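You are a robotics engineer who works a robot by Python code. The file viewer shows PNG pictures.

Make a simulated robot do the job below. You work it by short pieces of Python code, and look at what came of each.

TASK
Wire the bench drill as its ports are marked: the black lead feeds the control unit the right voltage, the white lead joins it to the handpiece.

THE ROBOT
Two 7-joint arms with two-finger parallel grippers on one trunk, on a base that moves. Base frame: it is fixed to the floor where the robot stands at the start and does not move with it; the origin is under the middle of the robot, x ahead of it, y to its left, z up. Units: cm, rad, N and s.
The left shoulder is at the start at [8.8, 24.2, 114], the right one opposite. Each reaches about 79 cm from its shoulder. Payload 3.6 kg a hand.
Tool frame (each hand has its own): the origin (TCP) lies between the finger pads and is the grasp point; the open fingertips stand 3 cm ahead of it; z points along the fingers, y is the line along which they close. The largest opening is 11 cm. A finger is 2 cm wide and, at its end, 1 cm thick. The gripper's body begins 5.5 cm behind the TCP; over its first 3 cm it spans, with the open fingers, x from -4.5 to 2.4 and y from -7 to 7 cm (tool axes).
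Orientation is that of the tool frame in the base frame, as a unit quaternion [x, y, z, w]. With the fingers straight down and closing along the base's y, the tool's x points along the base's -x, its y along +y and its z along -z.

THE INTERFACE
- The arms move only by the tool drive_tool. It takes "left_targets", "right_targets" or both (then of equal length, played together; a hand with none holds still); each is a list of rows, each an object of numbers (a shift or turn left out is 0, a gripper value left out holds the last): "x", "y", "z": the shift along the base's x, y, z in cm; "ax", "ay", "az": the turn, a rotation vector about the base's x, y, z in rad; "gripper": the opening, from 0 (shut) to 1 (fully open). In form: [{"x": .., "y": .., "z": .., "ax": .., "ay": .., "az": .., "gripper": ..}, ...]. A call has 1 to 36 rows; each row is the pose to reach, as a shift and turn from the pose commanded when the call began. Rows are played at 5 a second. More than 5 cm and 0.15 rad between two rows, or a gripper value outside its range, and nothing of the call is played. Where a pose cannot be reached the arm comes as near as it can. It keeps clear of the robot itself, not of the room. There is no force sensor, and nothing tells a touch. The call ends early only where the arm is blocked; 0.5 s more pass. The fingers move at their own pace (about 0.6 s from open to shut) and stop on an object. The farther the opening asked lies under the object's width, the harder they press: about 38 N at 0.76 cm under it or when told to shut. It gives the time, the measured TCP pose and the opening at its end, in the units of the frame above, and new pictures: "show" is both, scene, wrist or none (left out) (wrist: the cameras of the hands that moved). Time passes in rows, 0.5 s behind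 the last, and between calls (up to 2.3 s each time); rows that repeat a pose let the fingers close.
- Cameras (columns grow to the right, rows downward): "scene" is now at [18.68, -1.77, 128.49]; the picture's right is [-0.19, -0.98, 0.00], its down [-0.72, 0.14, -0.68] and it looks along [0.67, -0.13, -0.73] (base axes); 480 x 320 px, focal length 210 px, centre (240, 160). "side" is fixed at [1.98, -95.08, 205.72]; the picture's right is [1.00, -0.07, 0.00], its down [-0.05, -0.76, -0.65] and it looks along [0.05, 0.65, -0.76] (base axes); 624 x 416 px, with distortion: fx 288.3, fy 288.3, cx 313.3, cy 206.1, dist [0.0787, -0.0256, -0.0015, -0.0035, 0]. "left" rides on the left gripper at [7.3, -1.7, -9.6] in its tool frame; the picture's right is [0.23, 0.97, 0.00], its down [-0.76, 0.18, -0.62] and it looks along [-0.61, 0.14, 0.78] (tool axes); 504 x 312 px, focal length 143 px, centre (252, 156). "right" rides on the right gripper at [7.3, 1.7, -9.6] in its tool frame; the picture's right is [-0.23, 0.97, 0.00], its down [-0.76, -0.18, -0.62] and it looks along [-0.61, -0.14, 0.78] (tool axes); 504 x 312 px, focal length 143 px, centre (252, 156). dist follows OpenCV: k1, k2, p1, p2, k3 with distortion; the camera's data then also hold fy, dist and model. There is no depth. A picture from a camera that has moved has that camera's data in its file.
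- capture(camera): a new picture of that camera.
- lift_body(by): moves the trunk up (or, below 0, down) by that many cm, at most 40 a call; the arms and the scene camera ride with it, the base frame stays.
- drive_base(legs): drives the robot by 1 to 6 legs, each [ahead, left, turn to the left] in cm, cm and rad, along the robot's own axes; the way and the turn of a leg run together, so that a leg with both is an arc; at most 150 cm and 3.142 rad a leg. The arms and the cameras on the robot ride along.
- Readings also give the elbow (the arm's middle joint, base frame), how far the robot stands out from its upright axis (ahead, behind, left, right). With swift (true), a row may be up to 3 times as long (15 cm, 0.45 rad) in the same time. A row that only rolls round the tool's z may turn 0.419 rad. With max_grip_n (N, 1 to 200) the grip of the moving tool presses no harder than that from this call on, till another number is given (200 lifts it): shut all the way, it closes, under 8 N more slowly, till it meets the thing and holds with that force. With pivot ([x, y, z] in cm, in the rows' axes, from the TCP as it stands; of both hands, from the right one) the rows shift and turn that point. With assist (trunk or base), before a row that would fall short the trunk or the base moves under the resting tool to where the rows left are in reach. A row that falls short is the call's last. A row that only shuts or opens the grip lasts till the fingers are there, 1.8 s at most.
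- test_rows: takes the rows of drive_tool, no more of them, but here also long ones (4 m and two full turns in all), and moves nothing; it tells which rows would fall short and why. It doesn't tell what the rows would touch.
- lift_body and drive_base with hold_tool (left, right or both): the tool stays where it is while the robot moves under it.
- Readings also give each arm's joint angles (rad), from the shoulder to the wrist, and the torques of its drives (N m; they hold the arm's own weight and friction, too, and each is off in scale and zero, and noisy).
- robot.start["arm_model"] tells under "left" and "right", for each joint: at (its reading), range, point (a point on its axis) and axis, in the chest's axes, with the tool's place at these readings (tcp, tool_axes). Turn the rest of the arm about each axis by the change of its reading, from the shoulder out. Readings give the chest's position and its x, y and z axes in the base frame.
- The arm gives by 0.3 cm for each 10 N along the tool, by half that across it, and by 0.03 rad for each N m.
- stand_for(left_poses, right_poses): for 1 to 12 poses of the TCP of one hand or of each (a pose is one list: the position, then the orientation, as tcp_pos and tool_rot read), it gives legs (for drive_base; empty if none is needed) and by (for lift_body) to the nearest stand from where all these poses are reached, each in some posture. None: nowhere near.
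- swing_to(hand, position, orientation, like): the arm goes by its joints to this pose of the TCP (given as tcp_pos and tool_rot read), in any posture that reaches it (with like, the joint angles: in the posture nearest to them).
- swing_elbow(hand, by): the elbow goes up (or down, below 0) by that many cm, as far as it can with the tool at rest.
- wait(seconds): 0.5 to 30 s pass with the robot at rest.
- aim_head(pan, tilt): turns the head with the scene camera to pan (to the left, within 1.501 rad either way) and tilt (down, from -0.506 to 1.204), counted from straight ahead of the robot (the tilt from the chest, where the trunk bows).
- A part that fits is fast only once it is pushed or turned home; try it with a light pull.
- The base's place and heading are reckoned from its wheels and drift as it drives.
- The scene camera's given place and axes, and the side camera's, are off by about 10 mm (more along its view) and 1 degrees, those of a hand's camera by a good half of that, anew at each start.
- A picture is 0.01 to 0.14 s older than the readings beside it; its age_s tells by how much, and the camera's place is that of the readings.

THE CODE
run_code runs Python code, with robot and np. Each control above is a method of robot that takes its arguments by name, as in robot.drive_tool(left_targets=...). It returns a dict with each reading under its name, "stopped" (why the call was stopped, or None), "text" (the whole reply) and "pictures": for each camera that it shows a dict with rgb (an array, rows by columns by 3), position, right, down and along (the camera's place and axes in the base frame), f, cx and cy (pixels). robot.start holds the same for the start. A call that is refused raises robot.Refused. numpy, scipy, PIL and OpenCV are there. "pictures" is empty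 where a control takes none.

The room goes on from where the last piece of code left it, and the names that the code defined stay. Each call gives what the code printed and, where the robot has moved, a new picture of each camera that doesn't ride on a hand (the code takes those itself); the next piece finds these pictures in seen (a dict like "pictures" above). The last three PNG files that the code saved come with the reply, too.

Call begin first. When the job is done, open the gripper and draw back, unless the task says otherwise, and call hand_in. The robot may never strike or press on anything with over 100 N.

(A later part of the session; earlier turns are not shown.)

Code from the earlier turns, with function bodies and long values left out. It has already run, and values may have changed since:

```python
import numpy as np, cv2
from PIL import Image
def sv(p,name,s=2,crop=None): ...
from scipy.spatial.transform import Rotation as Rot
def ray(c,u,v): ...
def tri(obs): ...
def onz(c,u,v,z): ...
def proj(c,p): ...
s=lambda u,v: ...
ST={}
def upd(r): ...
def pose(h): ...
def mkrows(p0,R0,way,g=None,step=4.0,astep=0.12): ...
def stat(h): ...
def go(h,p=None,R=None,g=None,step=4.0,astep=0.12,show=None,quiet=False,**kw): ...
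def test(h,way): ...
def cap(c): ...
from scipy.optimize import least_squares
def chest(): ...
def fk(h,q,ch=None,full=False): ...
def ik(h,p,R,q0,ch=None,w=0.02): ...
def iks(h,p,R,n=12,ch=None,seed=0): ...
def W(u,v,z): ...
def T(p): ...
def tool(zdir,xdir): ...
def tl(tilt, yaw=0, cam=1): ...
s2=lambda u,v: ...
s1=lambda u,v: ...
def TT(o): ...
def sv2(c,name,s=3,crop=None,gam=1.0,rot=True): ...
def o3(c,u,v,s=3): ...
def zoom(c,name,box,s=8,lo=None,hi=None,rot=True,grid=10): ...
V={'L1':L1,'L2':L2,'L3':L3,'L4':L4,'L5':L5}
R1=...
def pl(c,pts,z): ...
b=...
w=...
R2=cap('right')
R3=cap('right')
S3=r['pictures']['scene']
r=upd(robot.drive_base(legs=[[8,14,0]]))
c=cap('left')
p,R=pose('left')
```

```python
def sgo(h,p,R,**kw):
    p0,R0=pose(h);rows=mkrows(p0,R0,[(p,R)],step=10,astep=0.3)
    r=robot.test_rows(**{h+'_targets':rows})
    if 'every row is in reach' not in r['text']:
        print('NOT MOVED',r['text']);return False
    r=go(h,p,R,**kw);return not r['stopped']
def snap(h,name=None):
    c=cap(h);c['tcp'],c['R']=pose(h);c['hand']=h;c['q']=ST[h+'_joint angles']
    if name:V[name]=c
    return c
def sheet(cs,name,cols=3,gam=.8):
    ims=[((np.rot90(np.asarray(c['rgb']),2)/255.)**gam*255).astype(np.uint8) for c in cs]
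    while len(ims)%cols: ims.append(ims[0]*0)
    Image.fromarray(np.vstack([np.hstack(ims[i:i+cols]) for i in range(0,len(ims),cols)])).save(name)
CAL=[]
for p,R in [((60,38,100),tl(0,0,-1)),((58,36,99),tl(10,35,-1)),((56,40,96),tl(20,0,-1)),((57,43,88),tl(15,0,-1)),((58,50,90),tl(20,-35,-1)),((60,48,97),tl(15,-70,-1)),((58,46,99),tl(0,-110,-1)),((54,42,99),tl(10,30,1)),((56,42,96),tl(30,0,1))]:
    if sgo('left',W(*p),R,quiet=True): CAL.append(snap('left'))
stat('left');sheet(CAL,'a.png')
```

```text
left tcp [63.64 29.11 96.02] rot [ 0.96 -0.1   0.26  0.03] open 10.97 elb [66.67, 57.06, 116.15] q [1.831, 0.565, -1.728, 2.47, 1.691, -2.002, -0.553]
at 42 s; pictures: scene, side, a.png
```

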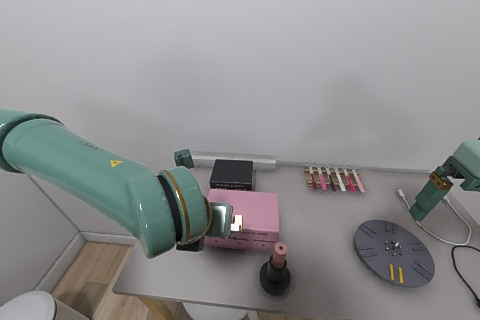

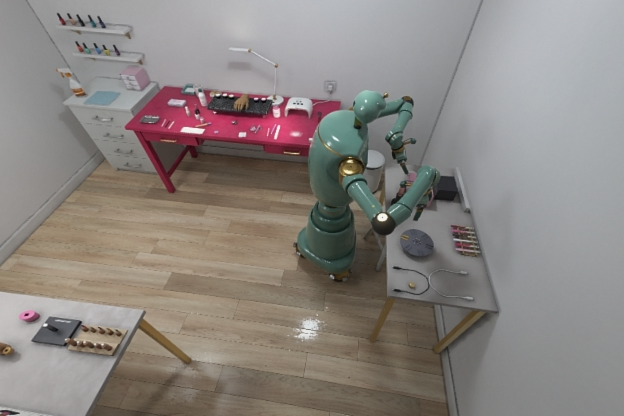

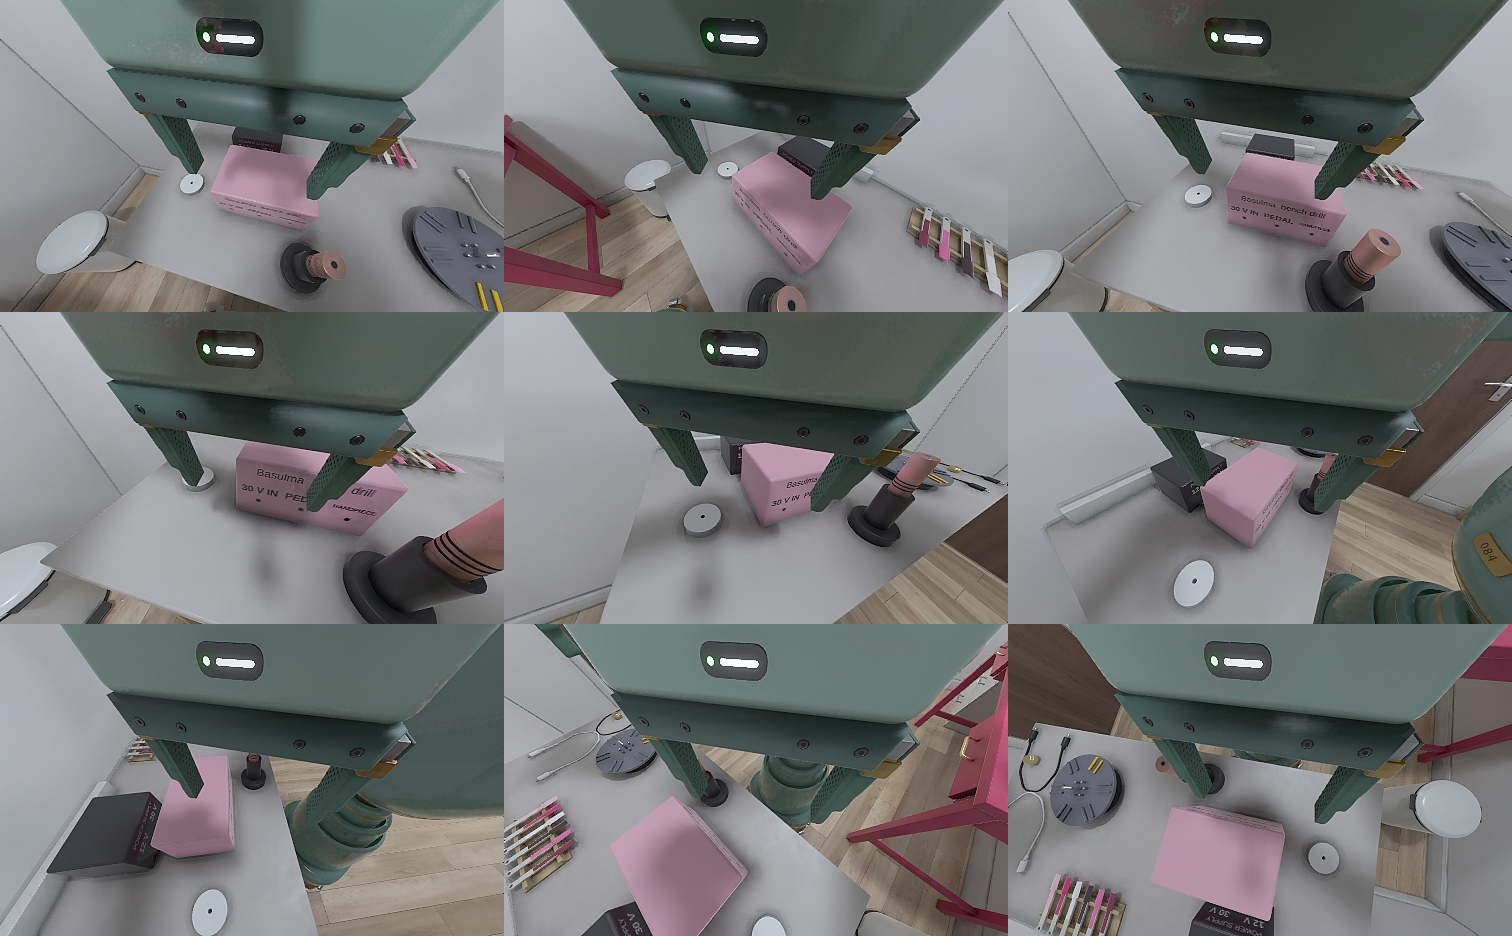

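```python
def gray(c): return np.rot90(np.asarray(c['rgb']).astype(float),2).mean(2)
def blob(c,u,v,r=4,it=3):
    g=gray(c)
    for _ in range(it):
        x0,y0=int(round(u))-r,int(round(v))-r
        sub=g[max(y0,0):y0+2*r,max(x0,0):x0+2*r];yy,xx=np.mgrid[max(y0,0):max(y0,0)+sub.shape[0],max(x0,0):max(x0,0)+sub.shape[1]]
        bg=np.percentile(sub,65);w=np.clip(bg-sub-0.25*(bg-sub.min()),0,None)
        u,v=(w*(xx+.5)).sum()/w.sum(),(w*(yy+.5)).sum()/w.sum()
    return np.array([u,v])
obs={0:dict(disc=(191,183),hp=(335,267)),1:dict(disc=(224,169),hp=(286,301),p1=(240,212),p2=(258,232),p3=(281,255)),
2:dict(disc=(190,194),hp=(377,241),p1=(236,217),p2=(268,225),p3=(303,234)),3:dict(p1=(259,188),p2=(301,197),p3=(348,208)),
4:dict(disc=(198,204),p1=(278,202)),5:dict(disc=(186,269)),6:dict(disc=(210,287)),8:dict(disc=(315,234),hp=(155,141))}
OB=[];tiles=[]
for i,d in obs.items():
    for k,(u,v) in d.items():
        b=blob(CAL[i],u,v,7 if k=='hp' else 4);OB.append((CAL[i],k,b))
        x0,y0=int(b[0])-10,int(b[1])-10
        im=zoom(CAL[i],None,(x0,y0,x0+20,y0+20),8,grid=0);t=np.zeros((160,160,3),np.uint8);t[:im.shape[0]]=im
        cv2.drawMarker(t,(int((b[0]-x0)*8),int((b[1]-y0)*8)),(0,255,0),0,10);cv2.putText(t,f'{i}{k}',(2,12),0,.5,(255,255,0));tiles.append(t)
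def tile(ts,name,cols=7):
    ts=list(ts)
    while len(ts)%cols: ts.append(ts[0]*0)
    Image.fromarray(np.vstack([np.hstack(ts[i:i+cols]) for i in range(0,len(ts),cols)])).save(name)
tile(tiles,'a.png')
def camR(c): return np.c_[c['right'],c['down'],c['along']]
for c in CAL[:4]: print(c['R'].inv().apply(c['position']-c['tcp']),np.round((c['R'].inv()*Rot.from_matrix(camR(c))).as_rotvec(),4).tolist())
```

```text
[ 7.16 -1.55 -9.49] [-0.5674, -0.4499, 1.2855]
[ 7.17 -1.75 -9.5 ] [-0.5689, -0.4501, 1.2864]
[ 7.27 -1.64 -9.53] [-0.5665, -0.4492, 1.2867]
[ 6.99 -1.62 -9.53] [-0.5679, -0.4488, 1.2839]
at 42 s; pictures: a.png
```

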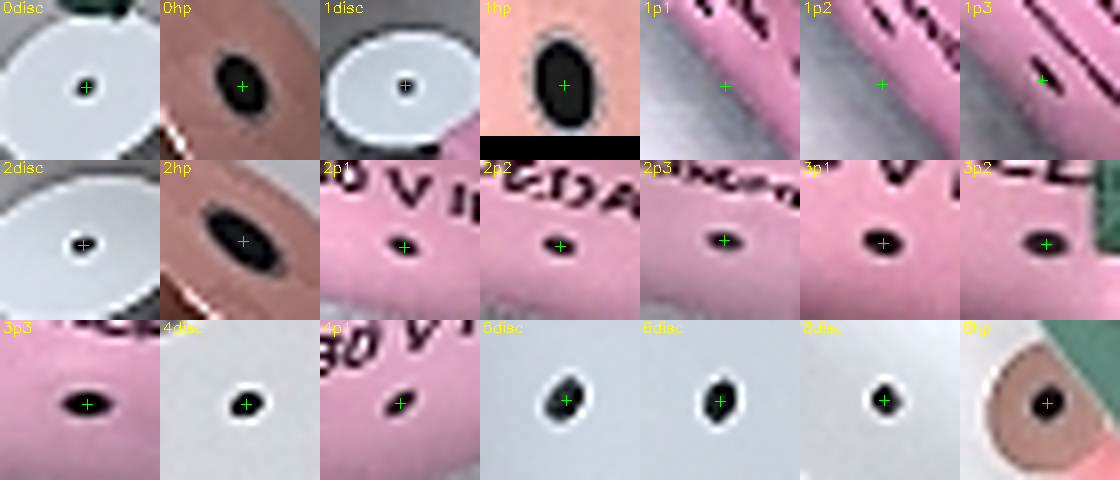

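```python
r=robot.capture(camera='left');print(r.keys())
for i in range(3):
    r=upd(robot.wait(seconds=0.5));c=snap('left')
    print(c['tcp'],np.round(c['R'].as_quat(),4).tolist(),c['position'],c['R'].inv().apply(c['position']-c['tcp']),np.round((c['R'].inv()*Rot.from_matrix(camR(c))).as_rotvec(),4).tolist())
print(CAL[-1]['tcp'],CAL[-1]['position'],W(56,42,96))
print(repr(ST['left_tcp_pos']),repr(ST['left_tool_rot']),repr(ST['left_joint angles']))
```

```text
dict_keys(['stopped', 'text', 'taken', 'pictures'])
[63.59 29.06 95.98] [0.9608, -0.101, 0.2569, 0.026] [ 65.52  30.39 107.86] [ 7.32 -1.72 -9.49] [-0.5657, -0.4486, 1.2863]
[63.51 29.08 95.98] [0.9608, -0.101, 0.2569, 0.026] [ 65.52  30.39 107.86] [ 7.39 -1.72 -9.45] [-0.5662, -0.4488, 1.2857]
[63.51 29.09 95.98] [0.9608, -0.101, 0.2569, 0.026] [ 65.52  30.4  107.86] [ 7.39 -1.72 -9.45] [-0.5662, -0.4488, 1.2855]
[63.64 29.11 96.02] [ 65.57  30.43 107.91] [63.67 29.09 96.  ]
[63.51, 29.09, 95.98] [0.961, -0.101, 0.257, 0.026] [1.831, 0.562, -1.73, 2.47, 1.691, -2.004, -0.548]
at 44 s; pictures: scene, side
```

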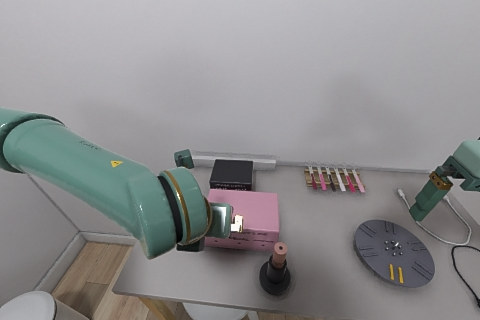

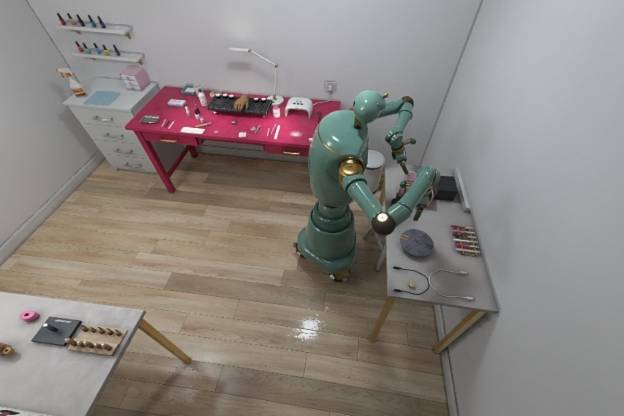

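```python
OB=[o for o in OB if not(o[0] is CAL[1] and o[1] in('p1','p2','p3'))]
MT={'left':np.zeros(6),'right':np.zeros(6)}
NOM={}
for h,pp,rr,dd,aa in[('left',[7.3,-1.7,-9.6],None,None,None),('right',[7.3,1.7,-9.6],None,None,None)]: pass
NOM['left']=(np.array([7.27,-1.68,-9.55]),Rot.concatenate([c['R'].inv()*Rot.from_matrix(camR(c)) for c in CAL]).mean())
print(np.mean([c['R'].inv().apply(c['position']-c['tcp']) for c in CAL],0),np.std([c['R'].inv().apply(c['position']-c['tcp']) for c in CAL],0))
def cpose(c,m=None):
    m=MT[c['hand']] if m is None else m
    R=Rot.from_matrix(camR(c)).as_matrix();return np.array(c['position'])+R@m[:3],R@cv2.Rodrigues(np.array(m[3:6],float))[0]
def prj(c,p,m=None):   # to rotated picture coords
    o,R=cpose(c,m);q=(np.array(p,float)-o)@R
    return np.array([252-143*q[...,0]/q[...,2],156-143*q[...,1]/q[...,2]]).T
def cray(c,u,v):
    o,R=cpose(c);d=R@np.array([(252-u)/143,(156-v)/143,1]);return o,d/np.linalg.norm(d)
def ctool(c):
    t,Rn=NOM[c['hand']];R=Rot.from_matrix(camR(c))*Rn.inv();return np.array(c['position'])-R.apply(t),R
def ctri(obs):
    A=np.zeros((3,3));b=np.zeros(3)
    for c,u,v in obs:
        o,d=cray(c,u,v);M=np.eye(3)-np.outer(d,d);A+=M;b+=M@o
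    p=np.linalg.solve(A,b)
    s=least_squares(lambda p:np.concatenate([prj(c,p)-[u,v] for c,u,v in obs]),p)
    return s.x,s.fun.reshape(-1,2)
def conz(c,u,v,z):
    o,d=cray(c,u,v);return o+d*(z-o[2])/d[2]
def cpl(c,u,v,p0,n):
    o,d=cray(c,u,v);return o+d*((p0-o)@n)/(d@n)
FING={'left':[([-1,5.485,3],(204.2,160.0)),([1,5.485,3],(196.2,174.5)),([-1,-5.485,3],(306.3,180.3)),([1,-5.485,3],(307,198.7))]}
names=['disc','hp','p1','p2','p3'];P0={k:ctri([(c,*b) for c,n,b in OB if n==k])[0] for k in names}
def res(x,wf):
    m=x[:6];pts=dict(zip(names,x[6:].reshape(-1,3)))
    r=[prj(c,pts[k],m)-b for c,k,b in OB]
    p,R=ctool(CAL[0]);r+=[wf*(prj(CAL[0],p+R.apply(f),m)-uv) for f,uv in FING['left']]
    return np.r_[np.concatenate(r),m[:3]/.6*.3,m[3:]/.012*.3]
for wf in(0,.5):
    s_=least_squares(res,np.r_[np.zeros(6),np.concatenate([P0[k] for k in names])],args=(wf,))
    print(np.round(s_.x[:6],4).tolist(),np.sqrt(np.mean(s_.fun[:2*len(OB)]**2)));print(T(s_.x[6:].reshape(-1,3)))
    print(res(s_.x,1)[:-6].reshape(-1,2).T)
```

```text
[ 7.25 -1.64 -9.52] [0.12 0.09 0.03]
[-0.1358, 0.0694, 0.4101, 0.0057, -0.0045, 0.0058] 0.4016092313050875
[[65.82 54.58 77.38]
 [55.32 27.84 90.07]
 [61.6  42.62 79.07]
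 [61.55 36.7  79.06]
 [61.63 30.72 78.9 ]]
[[-0.15  0.72 -0.04 -0.38  0.14 -0.6  -0.02 -0.23 -0.14  0.01  0.18  0.1   0.95  0.08 -0.06 -0.97  0.56  0.25 -1.25 -1.86  1.28  0.88]
 [-0.   -0.08  0.09  0.55 -0.12 -0.56 -0.4  -0.48 -0.48  0.22  0.39  0.39 -0.11  0.1   0.65 -0.12 -0.55  0.03 -1.62 -0.51 -2.11 -1.16]]
[-0.0918, 0.2216, 0.1216, 0.0061, -0.0053, 0.0025] 0.4238676936719086
[[65.82 54.69 77.42]
 [55.27 27.74 90.26]
 [61.54 42.62 79.23]
 [61.41 36.69 79.35]
 [61.52 30.69 79.18]]
[[-0.18  0.87 -0.1  -0.29  0.13 -0.78 -0.03 -0.3  -0.18  0.    0.23  0.14  0.85  0.12 -0.03 -0.75  0.39  0.31 -0.09 -0.47  0.37 -0.16]
 [-0.01  0.26  0.07  0.53 -0.25 -0.69 -0.62 -0.64 -0.66  0.35  0.51  0.53  0.04  0.14  0.56 -0.11 -0.29  0.14 -0.51  0.38 -0.94 -0.33]]
at 44 s; pictures: none, as the robot has not moved
```

```python
MT['left']=s_.x[:6].copy();PT=dict(zip(names,s_.x[6:].reshape(-1,3)))
sgo('left',W(64,42,100),tl(10,-90,-1),quiet=True)
sgo('left',W(82,46,96),tl(5,-90,-1));A1=snap('left','A1')
sgo('left',W(78,41,96),tl(5,0,-1));A2=snap('left','A2')
sv2(A1,'a.png',3,gam=.7);sv2(A2,'b.png',3,gam=.7)
```

```text
left tcp [89.88 27.48 96.  ] rot [ 0.78  0.62 -0.04  0.02] open 10.97 elb [67.73, 47.1, 114.75] q [1.775, 0.253, -1.599, 0.813, 2.262, -1.85, -0.429]
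left tcp [84.83 23.47 95.95] rot [0.11 0.99 0.   0.04] open 10.97 elb [67.43, 47.33, 119.94] q [1.984, 0.244, -1.958, 1.18, 2.288, -1.559, 1.34]
at 52 s; pictures: scene, side, a.png, b.png
```

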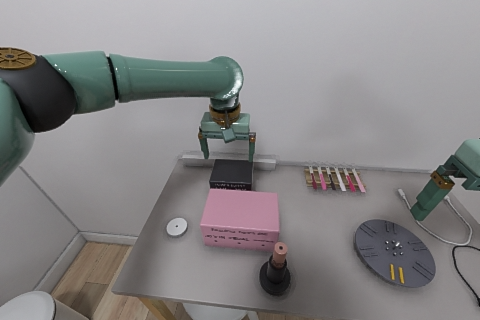

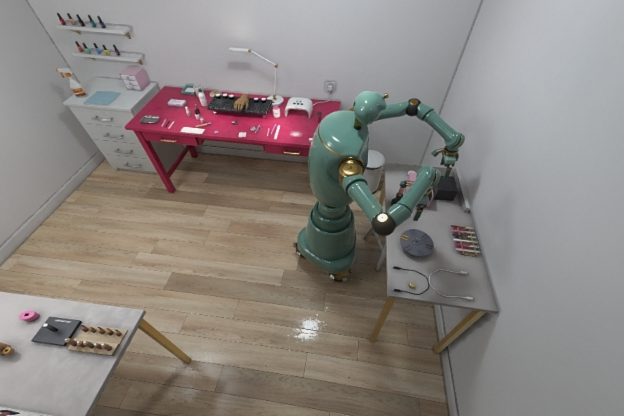

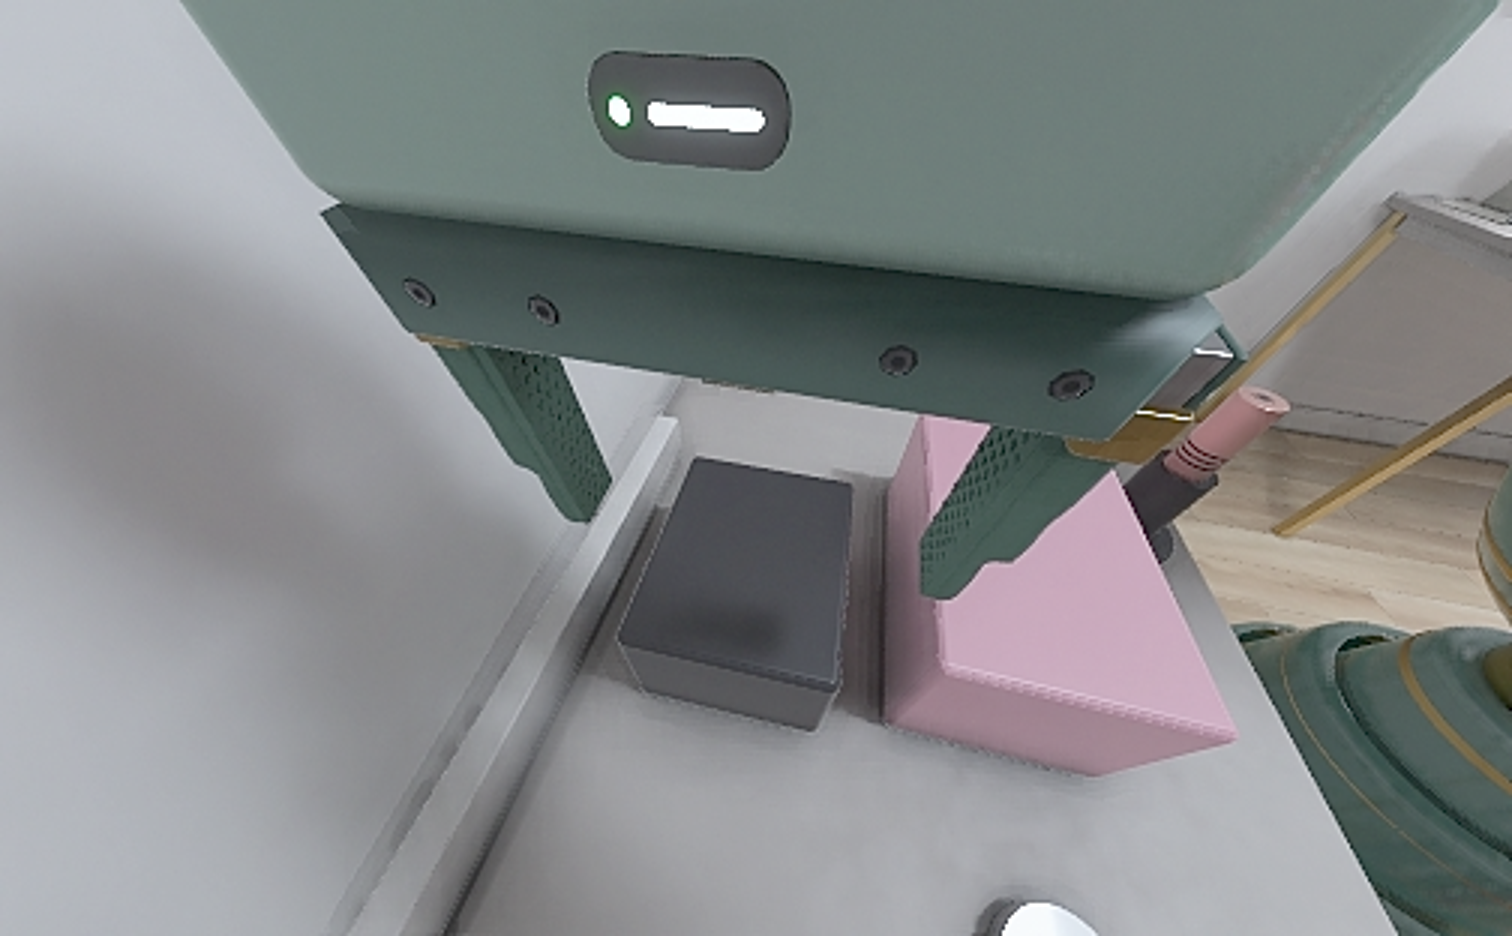

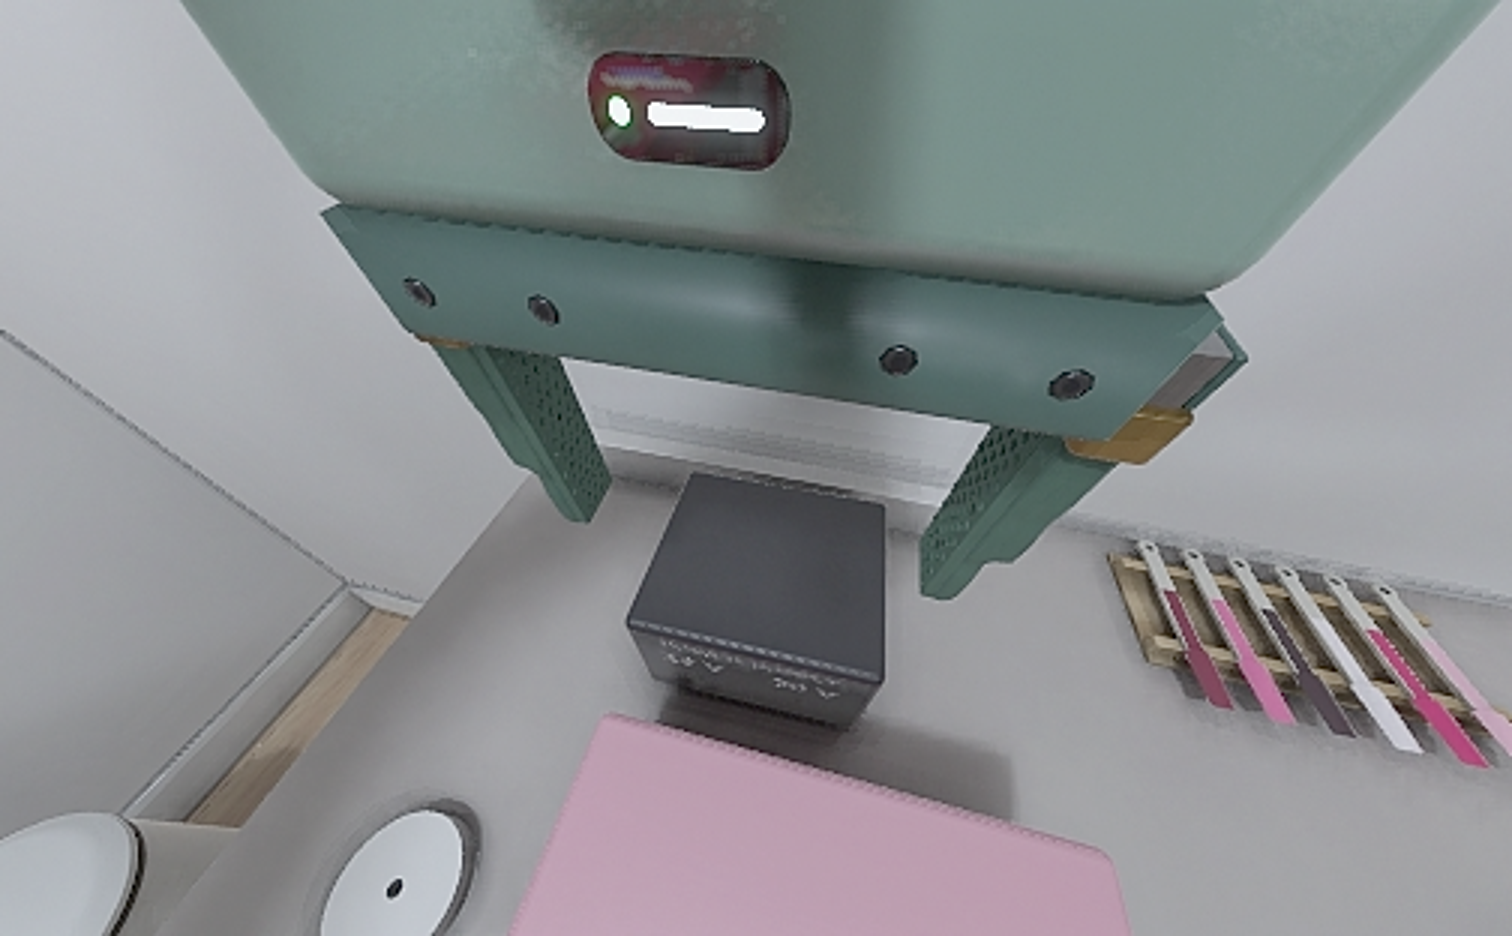

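```python
def t3(*a,s=3):
    p,e=ctri([(c,u/s,v/s) for c,u,v in a]);return T(p),round(float(np.abs(e).max()),1)
print('psu FL',t3((A1,838,687),(A2,626,624)))
print('psu FR',t3((A1,853,484),(A2,885,682)))
print('psu BL',t3((A1,619,641),(A2,692,472)))
print('psu BR',t3((A1,694,458),(A2,885,506)))
print('psu FLb',t3((A1,814,733),(A2,654,682)))
print('pink BL',t3((A1,944,672),(A2,604,713)))
print('pink FL',T(conz(A1,1237/3,738/3,85.5)),'FLb',T(conz(A1,1100/3,777/3,76.1)),'BLb',T(conz(A1,885/3,724/3,76.1)))
print('pink BR',T(conz(A2,1108/3,851/3,85.5)))
print('trunk foot',[T(conz(A1,u/3,v/3,76.1)) for u,v in[(452,925),(560,695),(630,560),(686,436)]])
print('hp',T(ctri([(A1,1264/3,398/3),(CAL[2],377,241)])[0]))
```

```text
psu FL (array([77.42, 47.07, 84.3 ]), 0.6)
psu FR (array([77.57, 34.68, 84.38]), 0.7)
psu BL (array([87.86, 47.29, 84.09]), 0.6)
psu BR (array([88.11, 34.78, 84.07]), 0.1)
psu FLb (array([77.39, 47.12, 75.57]), 0.6)
pink BL (array([73.32, 45.88, 85.78]), 1.4)
pink FL [61.6  45.82 85.5 ] FLb [61.35 45.88 76.1 ] BLb [73.26 45.89 76.1 ]
pink BR [73.49 27.37 85.5 ]
trunk foot [array([92.55, 58.49, 76.1 ]), array([92.74, 48.7 , 76.1 ]), array([92.43, 39.02, 76.1 ]), array([92.77, 24.88, 76.1 ])]
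hp [55.18 27.72 90.33]
at 52 s; pictures: none, as the robot has not moved
```

```python
Rp=tl(-6,-90,-1)
def tipgo(h,tip,R,off=(0,0,3),**kw): return sgo(h,W(*tip)-R.apply(off),R,**kw)
def tipnow(h,off=(0,0,3)): p,R=pose(h);return T(p+R.apply(off))
tipgo('left',(82.75,31.5,92),Rp,g=0.6)
tipgo('left',(82.75,32.0,79),Rp,step=2.5);B0=snap('left','B0');print(tipnow('left'),ST['left_joint torques'])
sv2(B0,'a.png',3,gam=.7)
```

```text
NOT MOVED left hand would fall short: row 5, 6 (row 5: the arm is stretched; short by 1.8 cm and 0.262 rad; the last pose is in reach with the trunk moved by -15.0 cm; with assist the robot looks for a place from which the rows are in reach)
NOT MOVED left hand would fall short: row 4, 5, 6 (row 4: the arm is stretched; short by 0.5 cm and 0.035 rad; the last pose is in reach with the trunk moved by -20.0 cm; with assist the robot looks for a place from which the rows are in reach)
[78.13 41.06 92.96] [17.26, 2.67, 6.58, -2.83, -0.14, -0.11, -0.12]
at 52 s; pictures: scene, side, a.png
```

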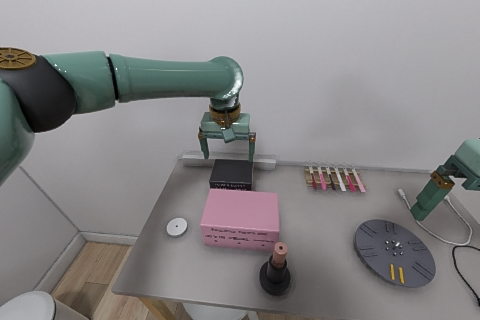

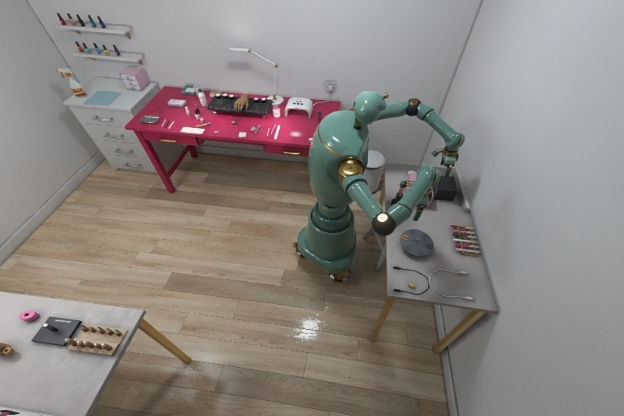

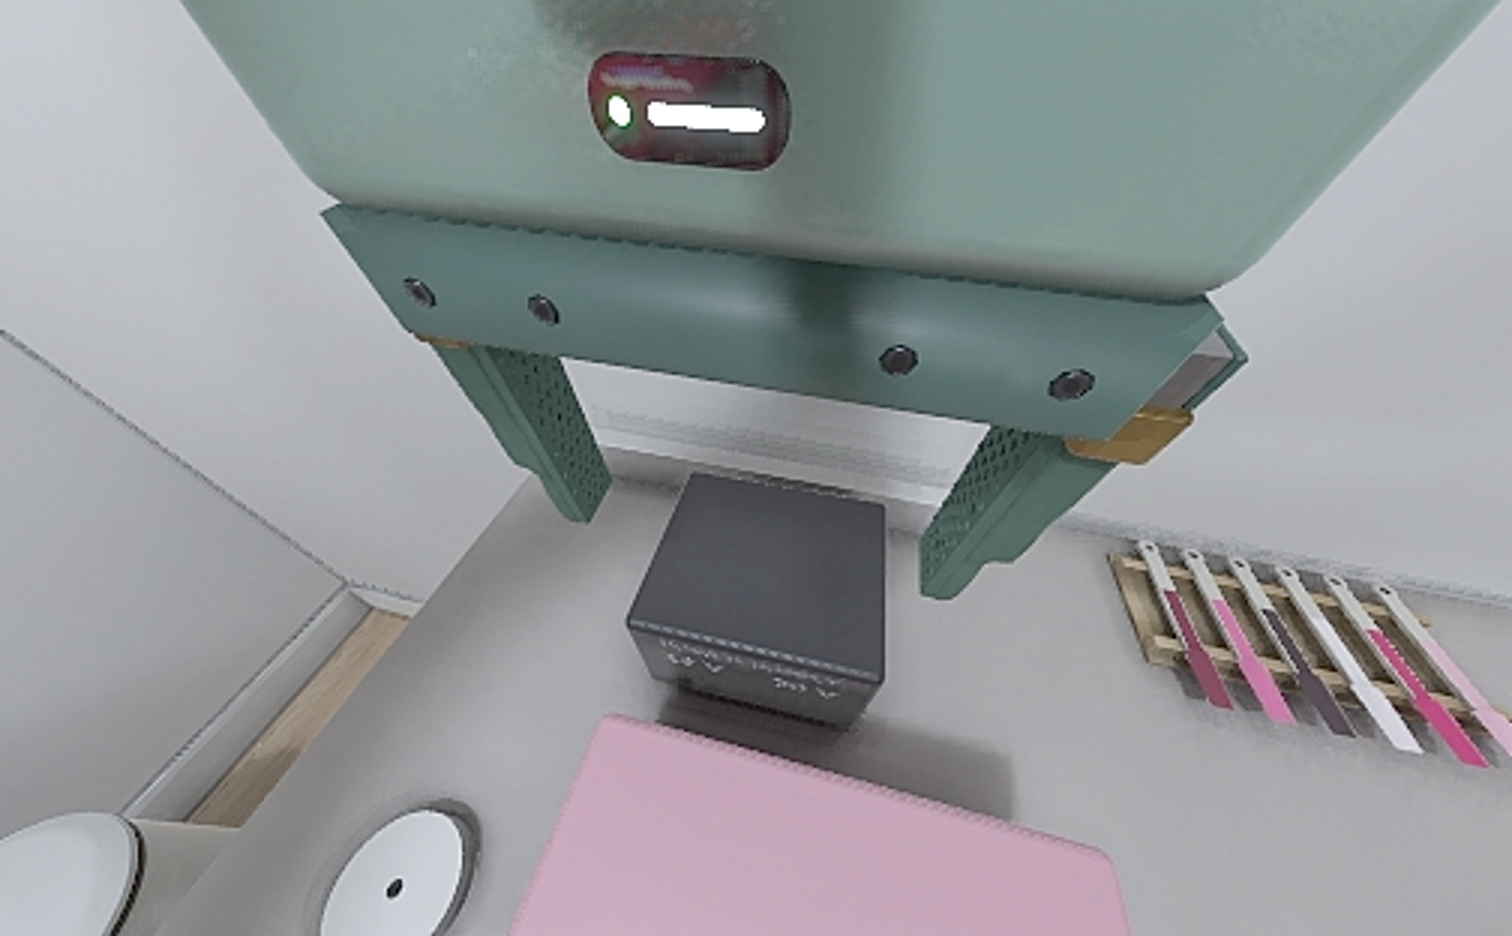

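```python
_sgo=sgo
def sgo(h,p,R,**kw):
    if not _sgo(h,p,R,**kw): raise RuntimeError('move failed')
    return True
r=upd(robot.lift_body(by=-15,hold_tool='both'));print(r['text'])
print(T(ST['chest position']))
test('left',[(W(82.75,31.5,95),Rp),(W(82.75,32,82),Rp),(W(82.75,37,82),Rp)])
```

```text
time_s: 54.2
left_tcp_pos: [85.1, 23.37, 95.92]
left_tool_rot: [0.107, 0.993, 0.001, 0.044]
left_opening: 10.97
left_joint angles: [2.231, 0.305, -1.911, 1.323, 2.419, -1.7, 1.464]
left_joint torques: [16.34, 2.11, 6.72, -2.97, -0.11, 0.0, -0.09]
left_elbow: [68.8, 48.64, 116.73]
right_tcp_pos: [55.77, -10.41, 104.25]
right_tool_rot: [0.107, 0.994, 0.0, 0.0]
right_opening: 10.98
right_joint angles: [2.581, 1.169, -1.803, 2.155, 2.854, -2.238, 1.803]
right_joint torques: [9.63, -6.53, 5.42, -2.5, -0.03, -0.15, 0.08]
right_elbow: [34.11, -28.31, 115.78]
right hand out of reach, approached as far as the arm can: row 1
trunk travel left (down, up): [-18.0, 58.3]
robot x, y, heading: [22.66, 27.17, -0.221]
stands out: [65.5, 32.0, 38.4, 58.6]
chest position: [32.53, 25.24, 106.9]
chest axes: [[0.9389, -0.2094, -0.273], [0.2177, 0.976, 0.0001], [0.2664, -0.0596, 0.962]]
head pan, tilt: [0.101, 0.7]
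[ 26.4  31.6 106.9]
left hand would fall short: row 6 (row 6: the arm is stretched; short by 0.4 cm and 0.052 rad; another posture of the arm reaches the last pose; with assist the robot looks for a place from which the rows are in reach)
at 54 s; pictures: scene, side
```

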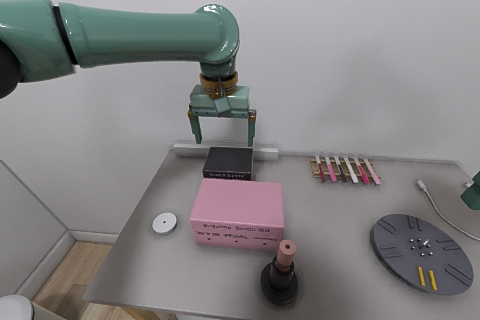

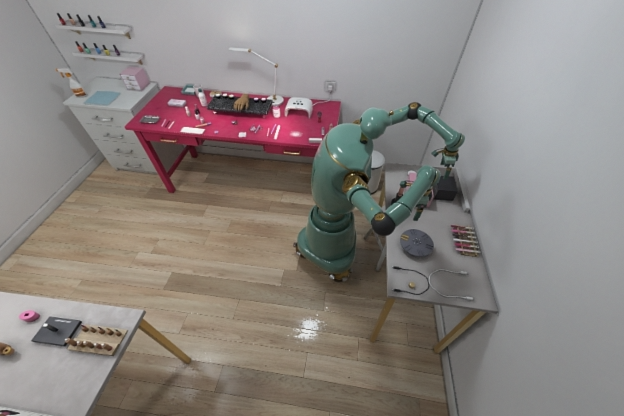

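```python
sgo('right',W(64,-2,98),tl(15,0,-1))
r=upd(robot.lift_body(by=-7,hold_tool='both'));print(r['stopped'],T(ST['chest position']),ST['trunk travel left (down, up)'])
test('left',[(W(82.75,31.5,95),Rp),(W(82.75,32,82),Rp),(W(82.75,37,82),Rp)])
```

```text
right tcp [ 62.29 -15.67  97.84] rot [ 0.11  0.99 -0.01  0.13] open 10.98 elb [33.52, -29.54, 110.93] q [2.262, 1.276, -1.695, 2.136, 2.236, -1.908, 1.468]
None [29.43 31.42 99.88] [-11.0, 65.3]
every row is in reach
at 57 s; pictures: scene, side
```

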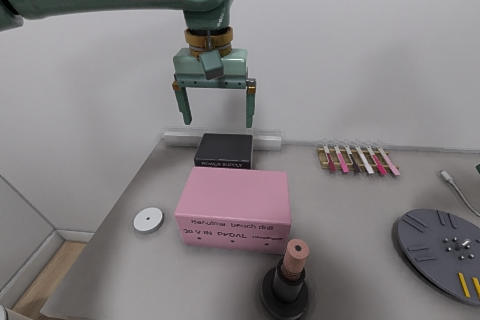

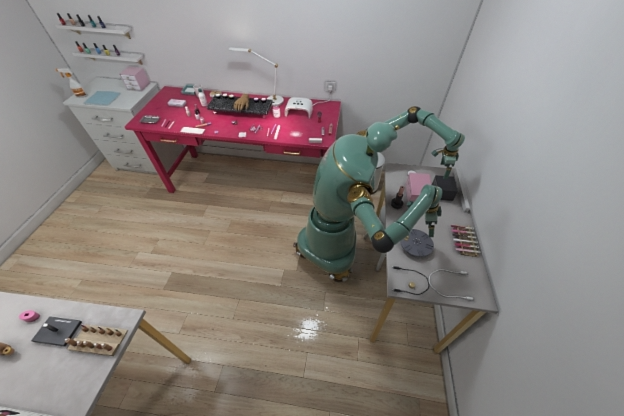

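```python
tipgo('left',(82.75,31.5,92),Rp,g=0.6)
B00=snap('left','B00')
tipgo('left',(82.75,32.0,79),Rp,step=2.5);B0=snap('left','B0');print(tipnow('left'),ST['left_joint torques'])
sv2(B0,'a.png',3,gam=.7)
```

```text
left tcp [87.56 12.95 94.8 ] rot [ 0.78  0.63  0.04 -0.04] open 6.64 elb [68.66, 31.84, 106.86] q [2.203, -0.222, -1.508, 0.489, 2.505, -2.388, 0.044]
left tcp [87.86 13.12 82.12] rot [ 0.78  0.62  0.04 -0.03] open 6.64 elb [71.48, 35.45, 100.55] q [1.998, -0.086, -1.583, 0.787, 2.25, -2.063, -0.003]
[83.04 31.87 79.14] [17.86, 1.53, 5.42, -0.86, -0.16, -0.17, -0.13]
at 62 s; pictures: scene, side, a.png
```

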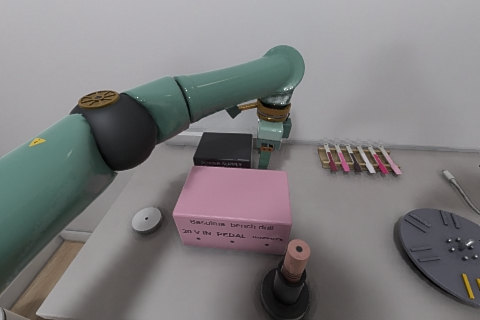

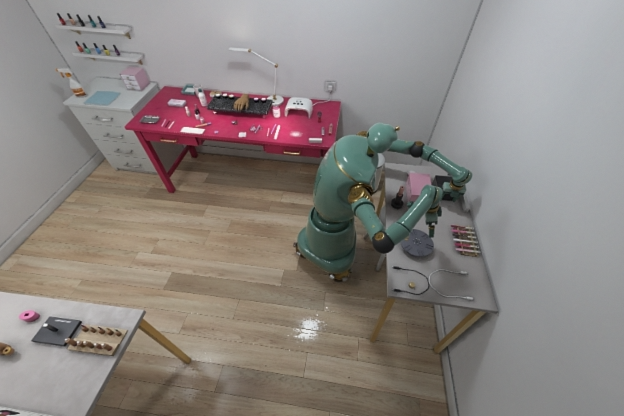

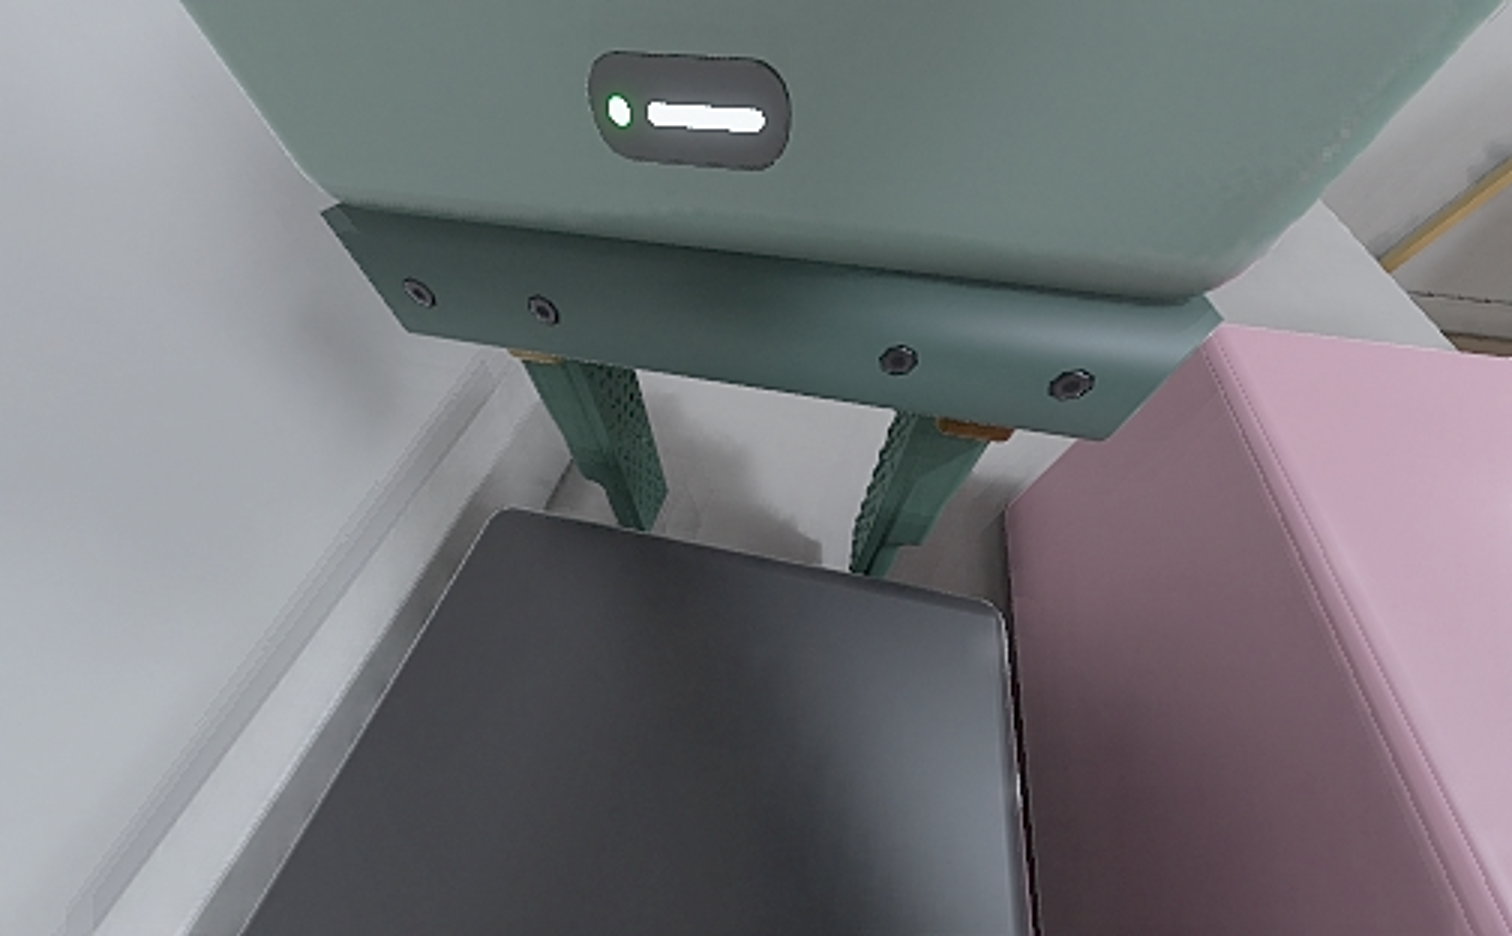

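```python
def rel(h,d=(0,0,0),rv=(0,0,0),n=1,hold=1,g=None,**kw):
    d=W(*d);rv=W(*rv);rows=[]
    for i in list(range(1,n+1))+[n]*hold:
        t=i/n;row=dict(x=d[0]*t,y=d[1]*t,z=d[2]*t,ax=rv[0]*t,ay=rv[1]*t,az=rv[2]*t)
        row={k:float(v) for k,v in row.items()}
        if g is not None: row['gripper']=float(g)
        rows.append(row)
    r=upd(robot.drive_tool(**{h+'_targets':rows},**kw))
    if r['stopped']: print('STOPPED',r['stopped'])
    return r
def jac(h):
    q=np.array(ST[h+'_joint angles']);p0,_=fk(h,q);J=[]
    for i in range(7):
        qq=q.copy();qq[i]+=1e-4;J.append((fk(h,qq)[0]-p0)/1e-4/100)
    return np.array(J)
def tq(h): return np.array(ST[h+'_joint torques'])
def force(h,t0): return T(np.linalg.lstsq(jac(h),tq(h)-t0,rcond=None)[0])
def edge_v(c):
    # supply's right top edge, seen at u=82.75
    g=gray(c);vs=np.arange(33,40,.02);uv=prj(c,W(0,0,0)+np.array([W(82.75,v,84.2) for v in vs]))
    from scipy.ndimage import map_coordinates
    a=map_coordinates(g,[uv[:,1]-.5,uv[:,0]-.5],order=1);d=np.convolve(a,np.r_[np.ones(4),-np.ones(4)],'valid');return round(vs[np.argmin(d)+4],2)
print(edge_v(B0))
rel('left',(-.2,1.1,0),n=3);t0=tq('left');cv=0
for i in range(5):
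    c=snap('left');p,R=ctool(c);print(round(cv,2),tipnow('left'),T(p+R.apply([0,0,3])),force('left',t0),edge_v(c))
    if i<4: rel('left',(0,.2,0));cv+=.2
```

```text
34.64
0 [82.72 33.01 79.04] [82.93 33.11 79.03] [0. 0. 0.] 34.78
0.2 [82.68 33.22 79.01] [82.91 33.29 78.96] [-1.74  1.14  0.62] 34.76
0.4 [82.6  33.32 79.02] [82.72 33.38 78.98] [-2.73  1.9   1.69] 34.68
0.6 [82.54 33.36 78.97] [82.63 33.46 78.98] [-2.28  3.91  1.11] 34.72
0.8 [82.53 33.38 79.01] [82.6  33.56 79.04] [-3.41  8.08  1.32] 34.8
at 65 s; pictures: scene, side
```

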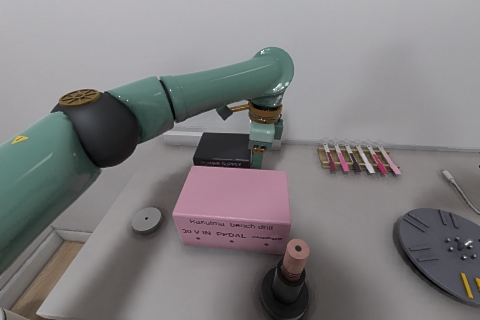

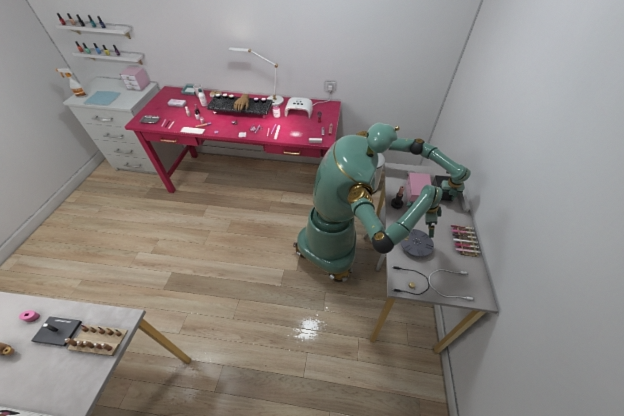

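```python
for i in range(5):
    rel('left',(0,.15,0));cv+=.15
    c=snap('left');p,R=ctool(c);F=force('left',t0);print(round(cv,2),tipnow('left'),T(p+R.apply([0,0,3])),F,edge_v(c))
    if F[1]>18: break
```

```text
0.95 [82.52 33.53 79.  ] [82.6  33.58 79.07] [-2.34  8.92  0.04] 34.76
1.1 [82.65 33.62 79.14] [82.62 33.72 79.16] [-2.8  10.03  1.04] 34.86
1.25 [82.66 33.96 79.11] [82.66 33.9  79.03] [-0.69  8.43 -0.32] 35.1
1.4 [82.55 33.87 79.04] [82.68 33.97 79.14] [ 0.41  8.12 -0.61] 35.1
1.55 [82.58 34.17 79.03] [82.62 34.25 79.17] [-0.28  8.38 -0.19] 35.4
at 68 s; pictures: scene, side
```

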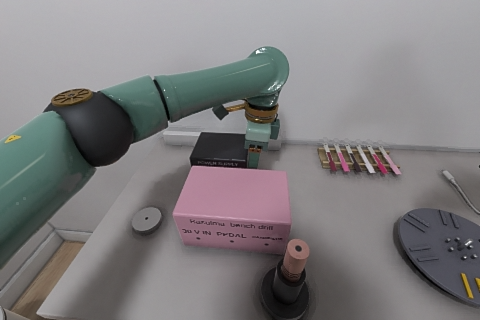

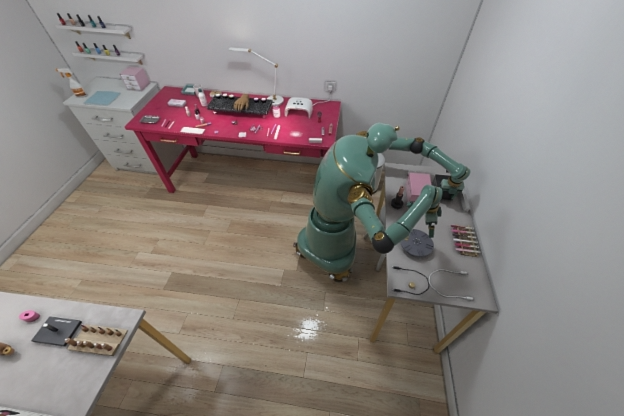

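```python
rel('left',(0,5,0),n=12);print(tipnow('left'),force('left',t0))
c=snap('left');sv2(c,'a.png',2,gam=.7)
print('table left edge',[T(conz(A2,u/3,v/3,76.1)) for u,v in[(527,477),(425,605),(240,828)]])
```

```text
[82.38 39.15 79.  ] [0.05 7.77 0.13]
table left edge [array([90.85, 64.46, 76.1 ]), array([78.45, 64.38, 76.1 ]), array([66.1 , 64.67, 76.1 ])]
at 70 s; pictures: scene, side, a.png
```

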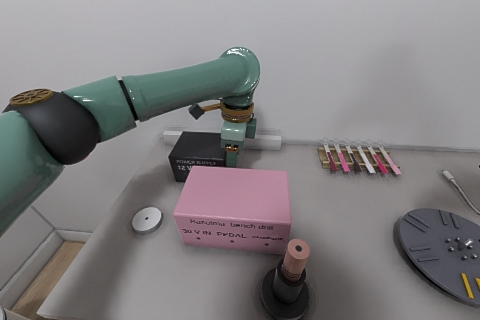

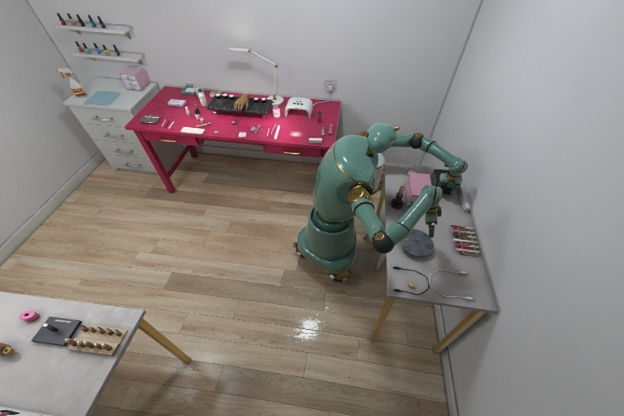

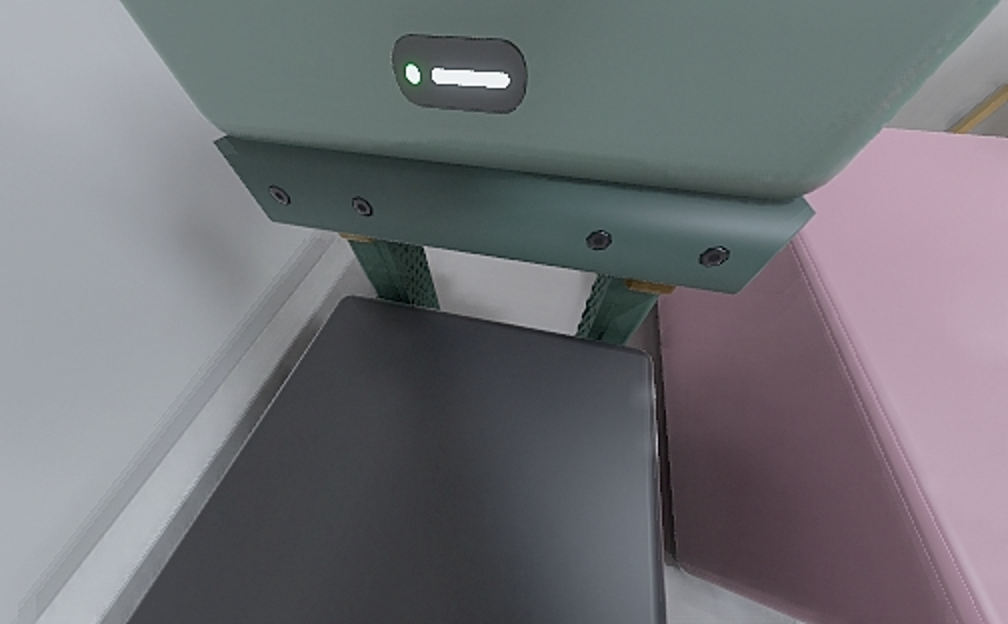

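```python
rel('left',(0,7,0),n=16);print(tipnow('left'),force('left',t0))
rel('left',(0,-1.2,0),n=2);rel('left',(0,0,14),n=5)
sgo('left',W(74,54,96),tl(15,0,-1),g=1);C1=snap('left','C1')
sgo('left',W(75,55,87),tl(25,0,-1));C2=snap('left','C2')
sv2(C1,'a.png',3,gam=.7);sv2(C2,'b.png',3,gam=.6)
```

```text
[82.67 46.23 79.01] [ 1.87  6.25 -0.61]
left tcp [83.87 37.1  95.65] rot [ 0.11  0.99 -0.01  0.13] open 10.97 elb [66.2, 63.89, 111.84] q [2.569, 0.826, -1.874, 1.864, 2.346, -1.773, 1.545]
left tcp [84.89 37.67 86.93] rot [ 0.1   0.97 -0.02  0.22] open 10.97 elb [66.51, 66.09, 106.96] q [2.386, 0.925, -1.92, 2.07, 1.838, -1.515, 1.618]
at 80 s; pictures: scene, side, a.png, b.png
```

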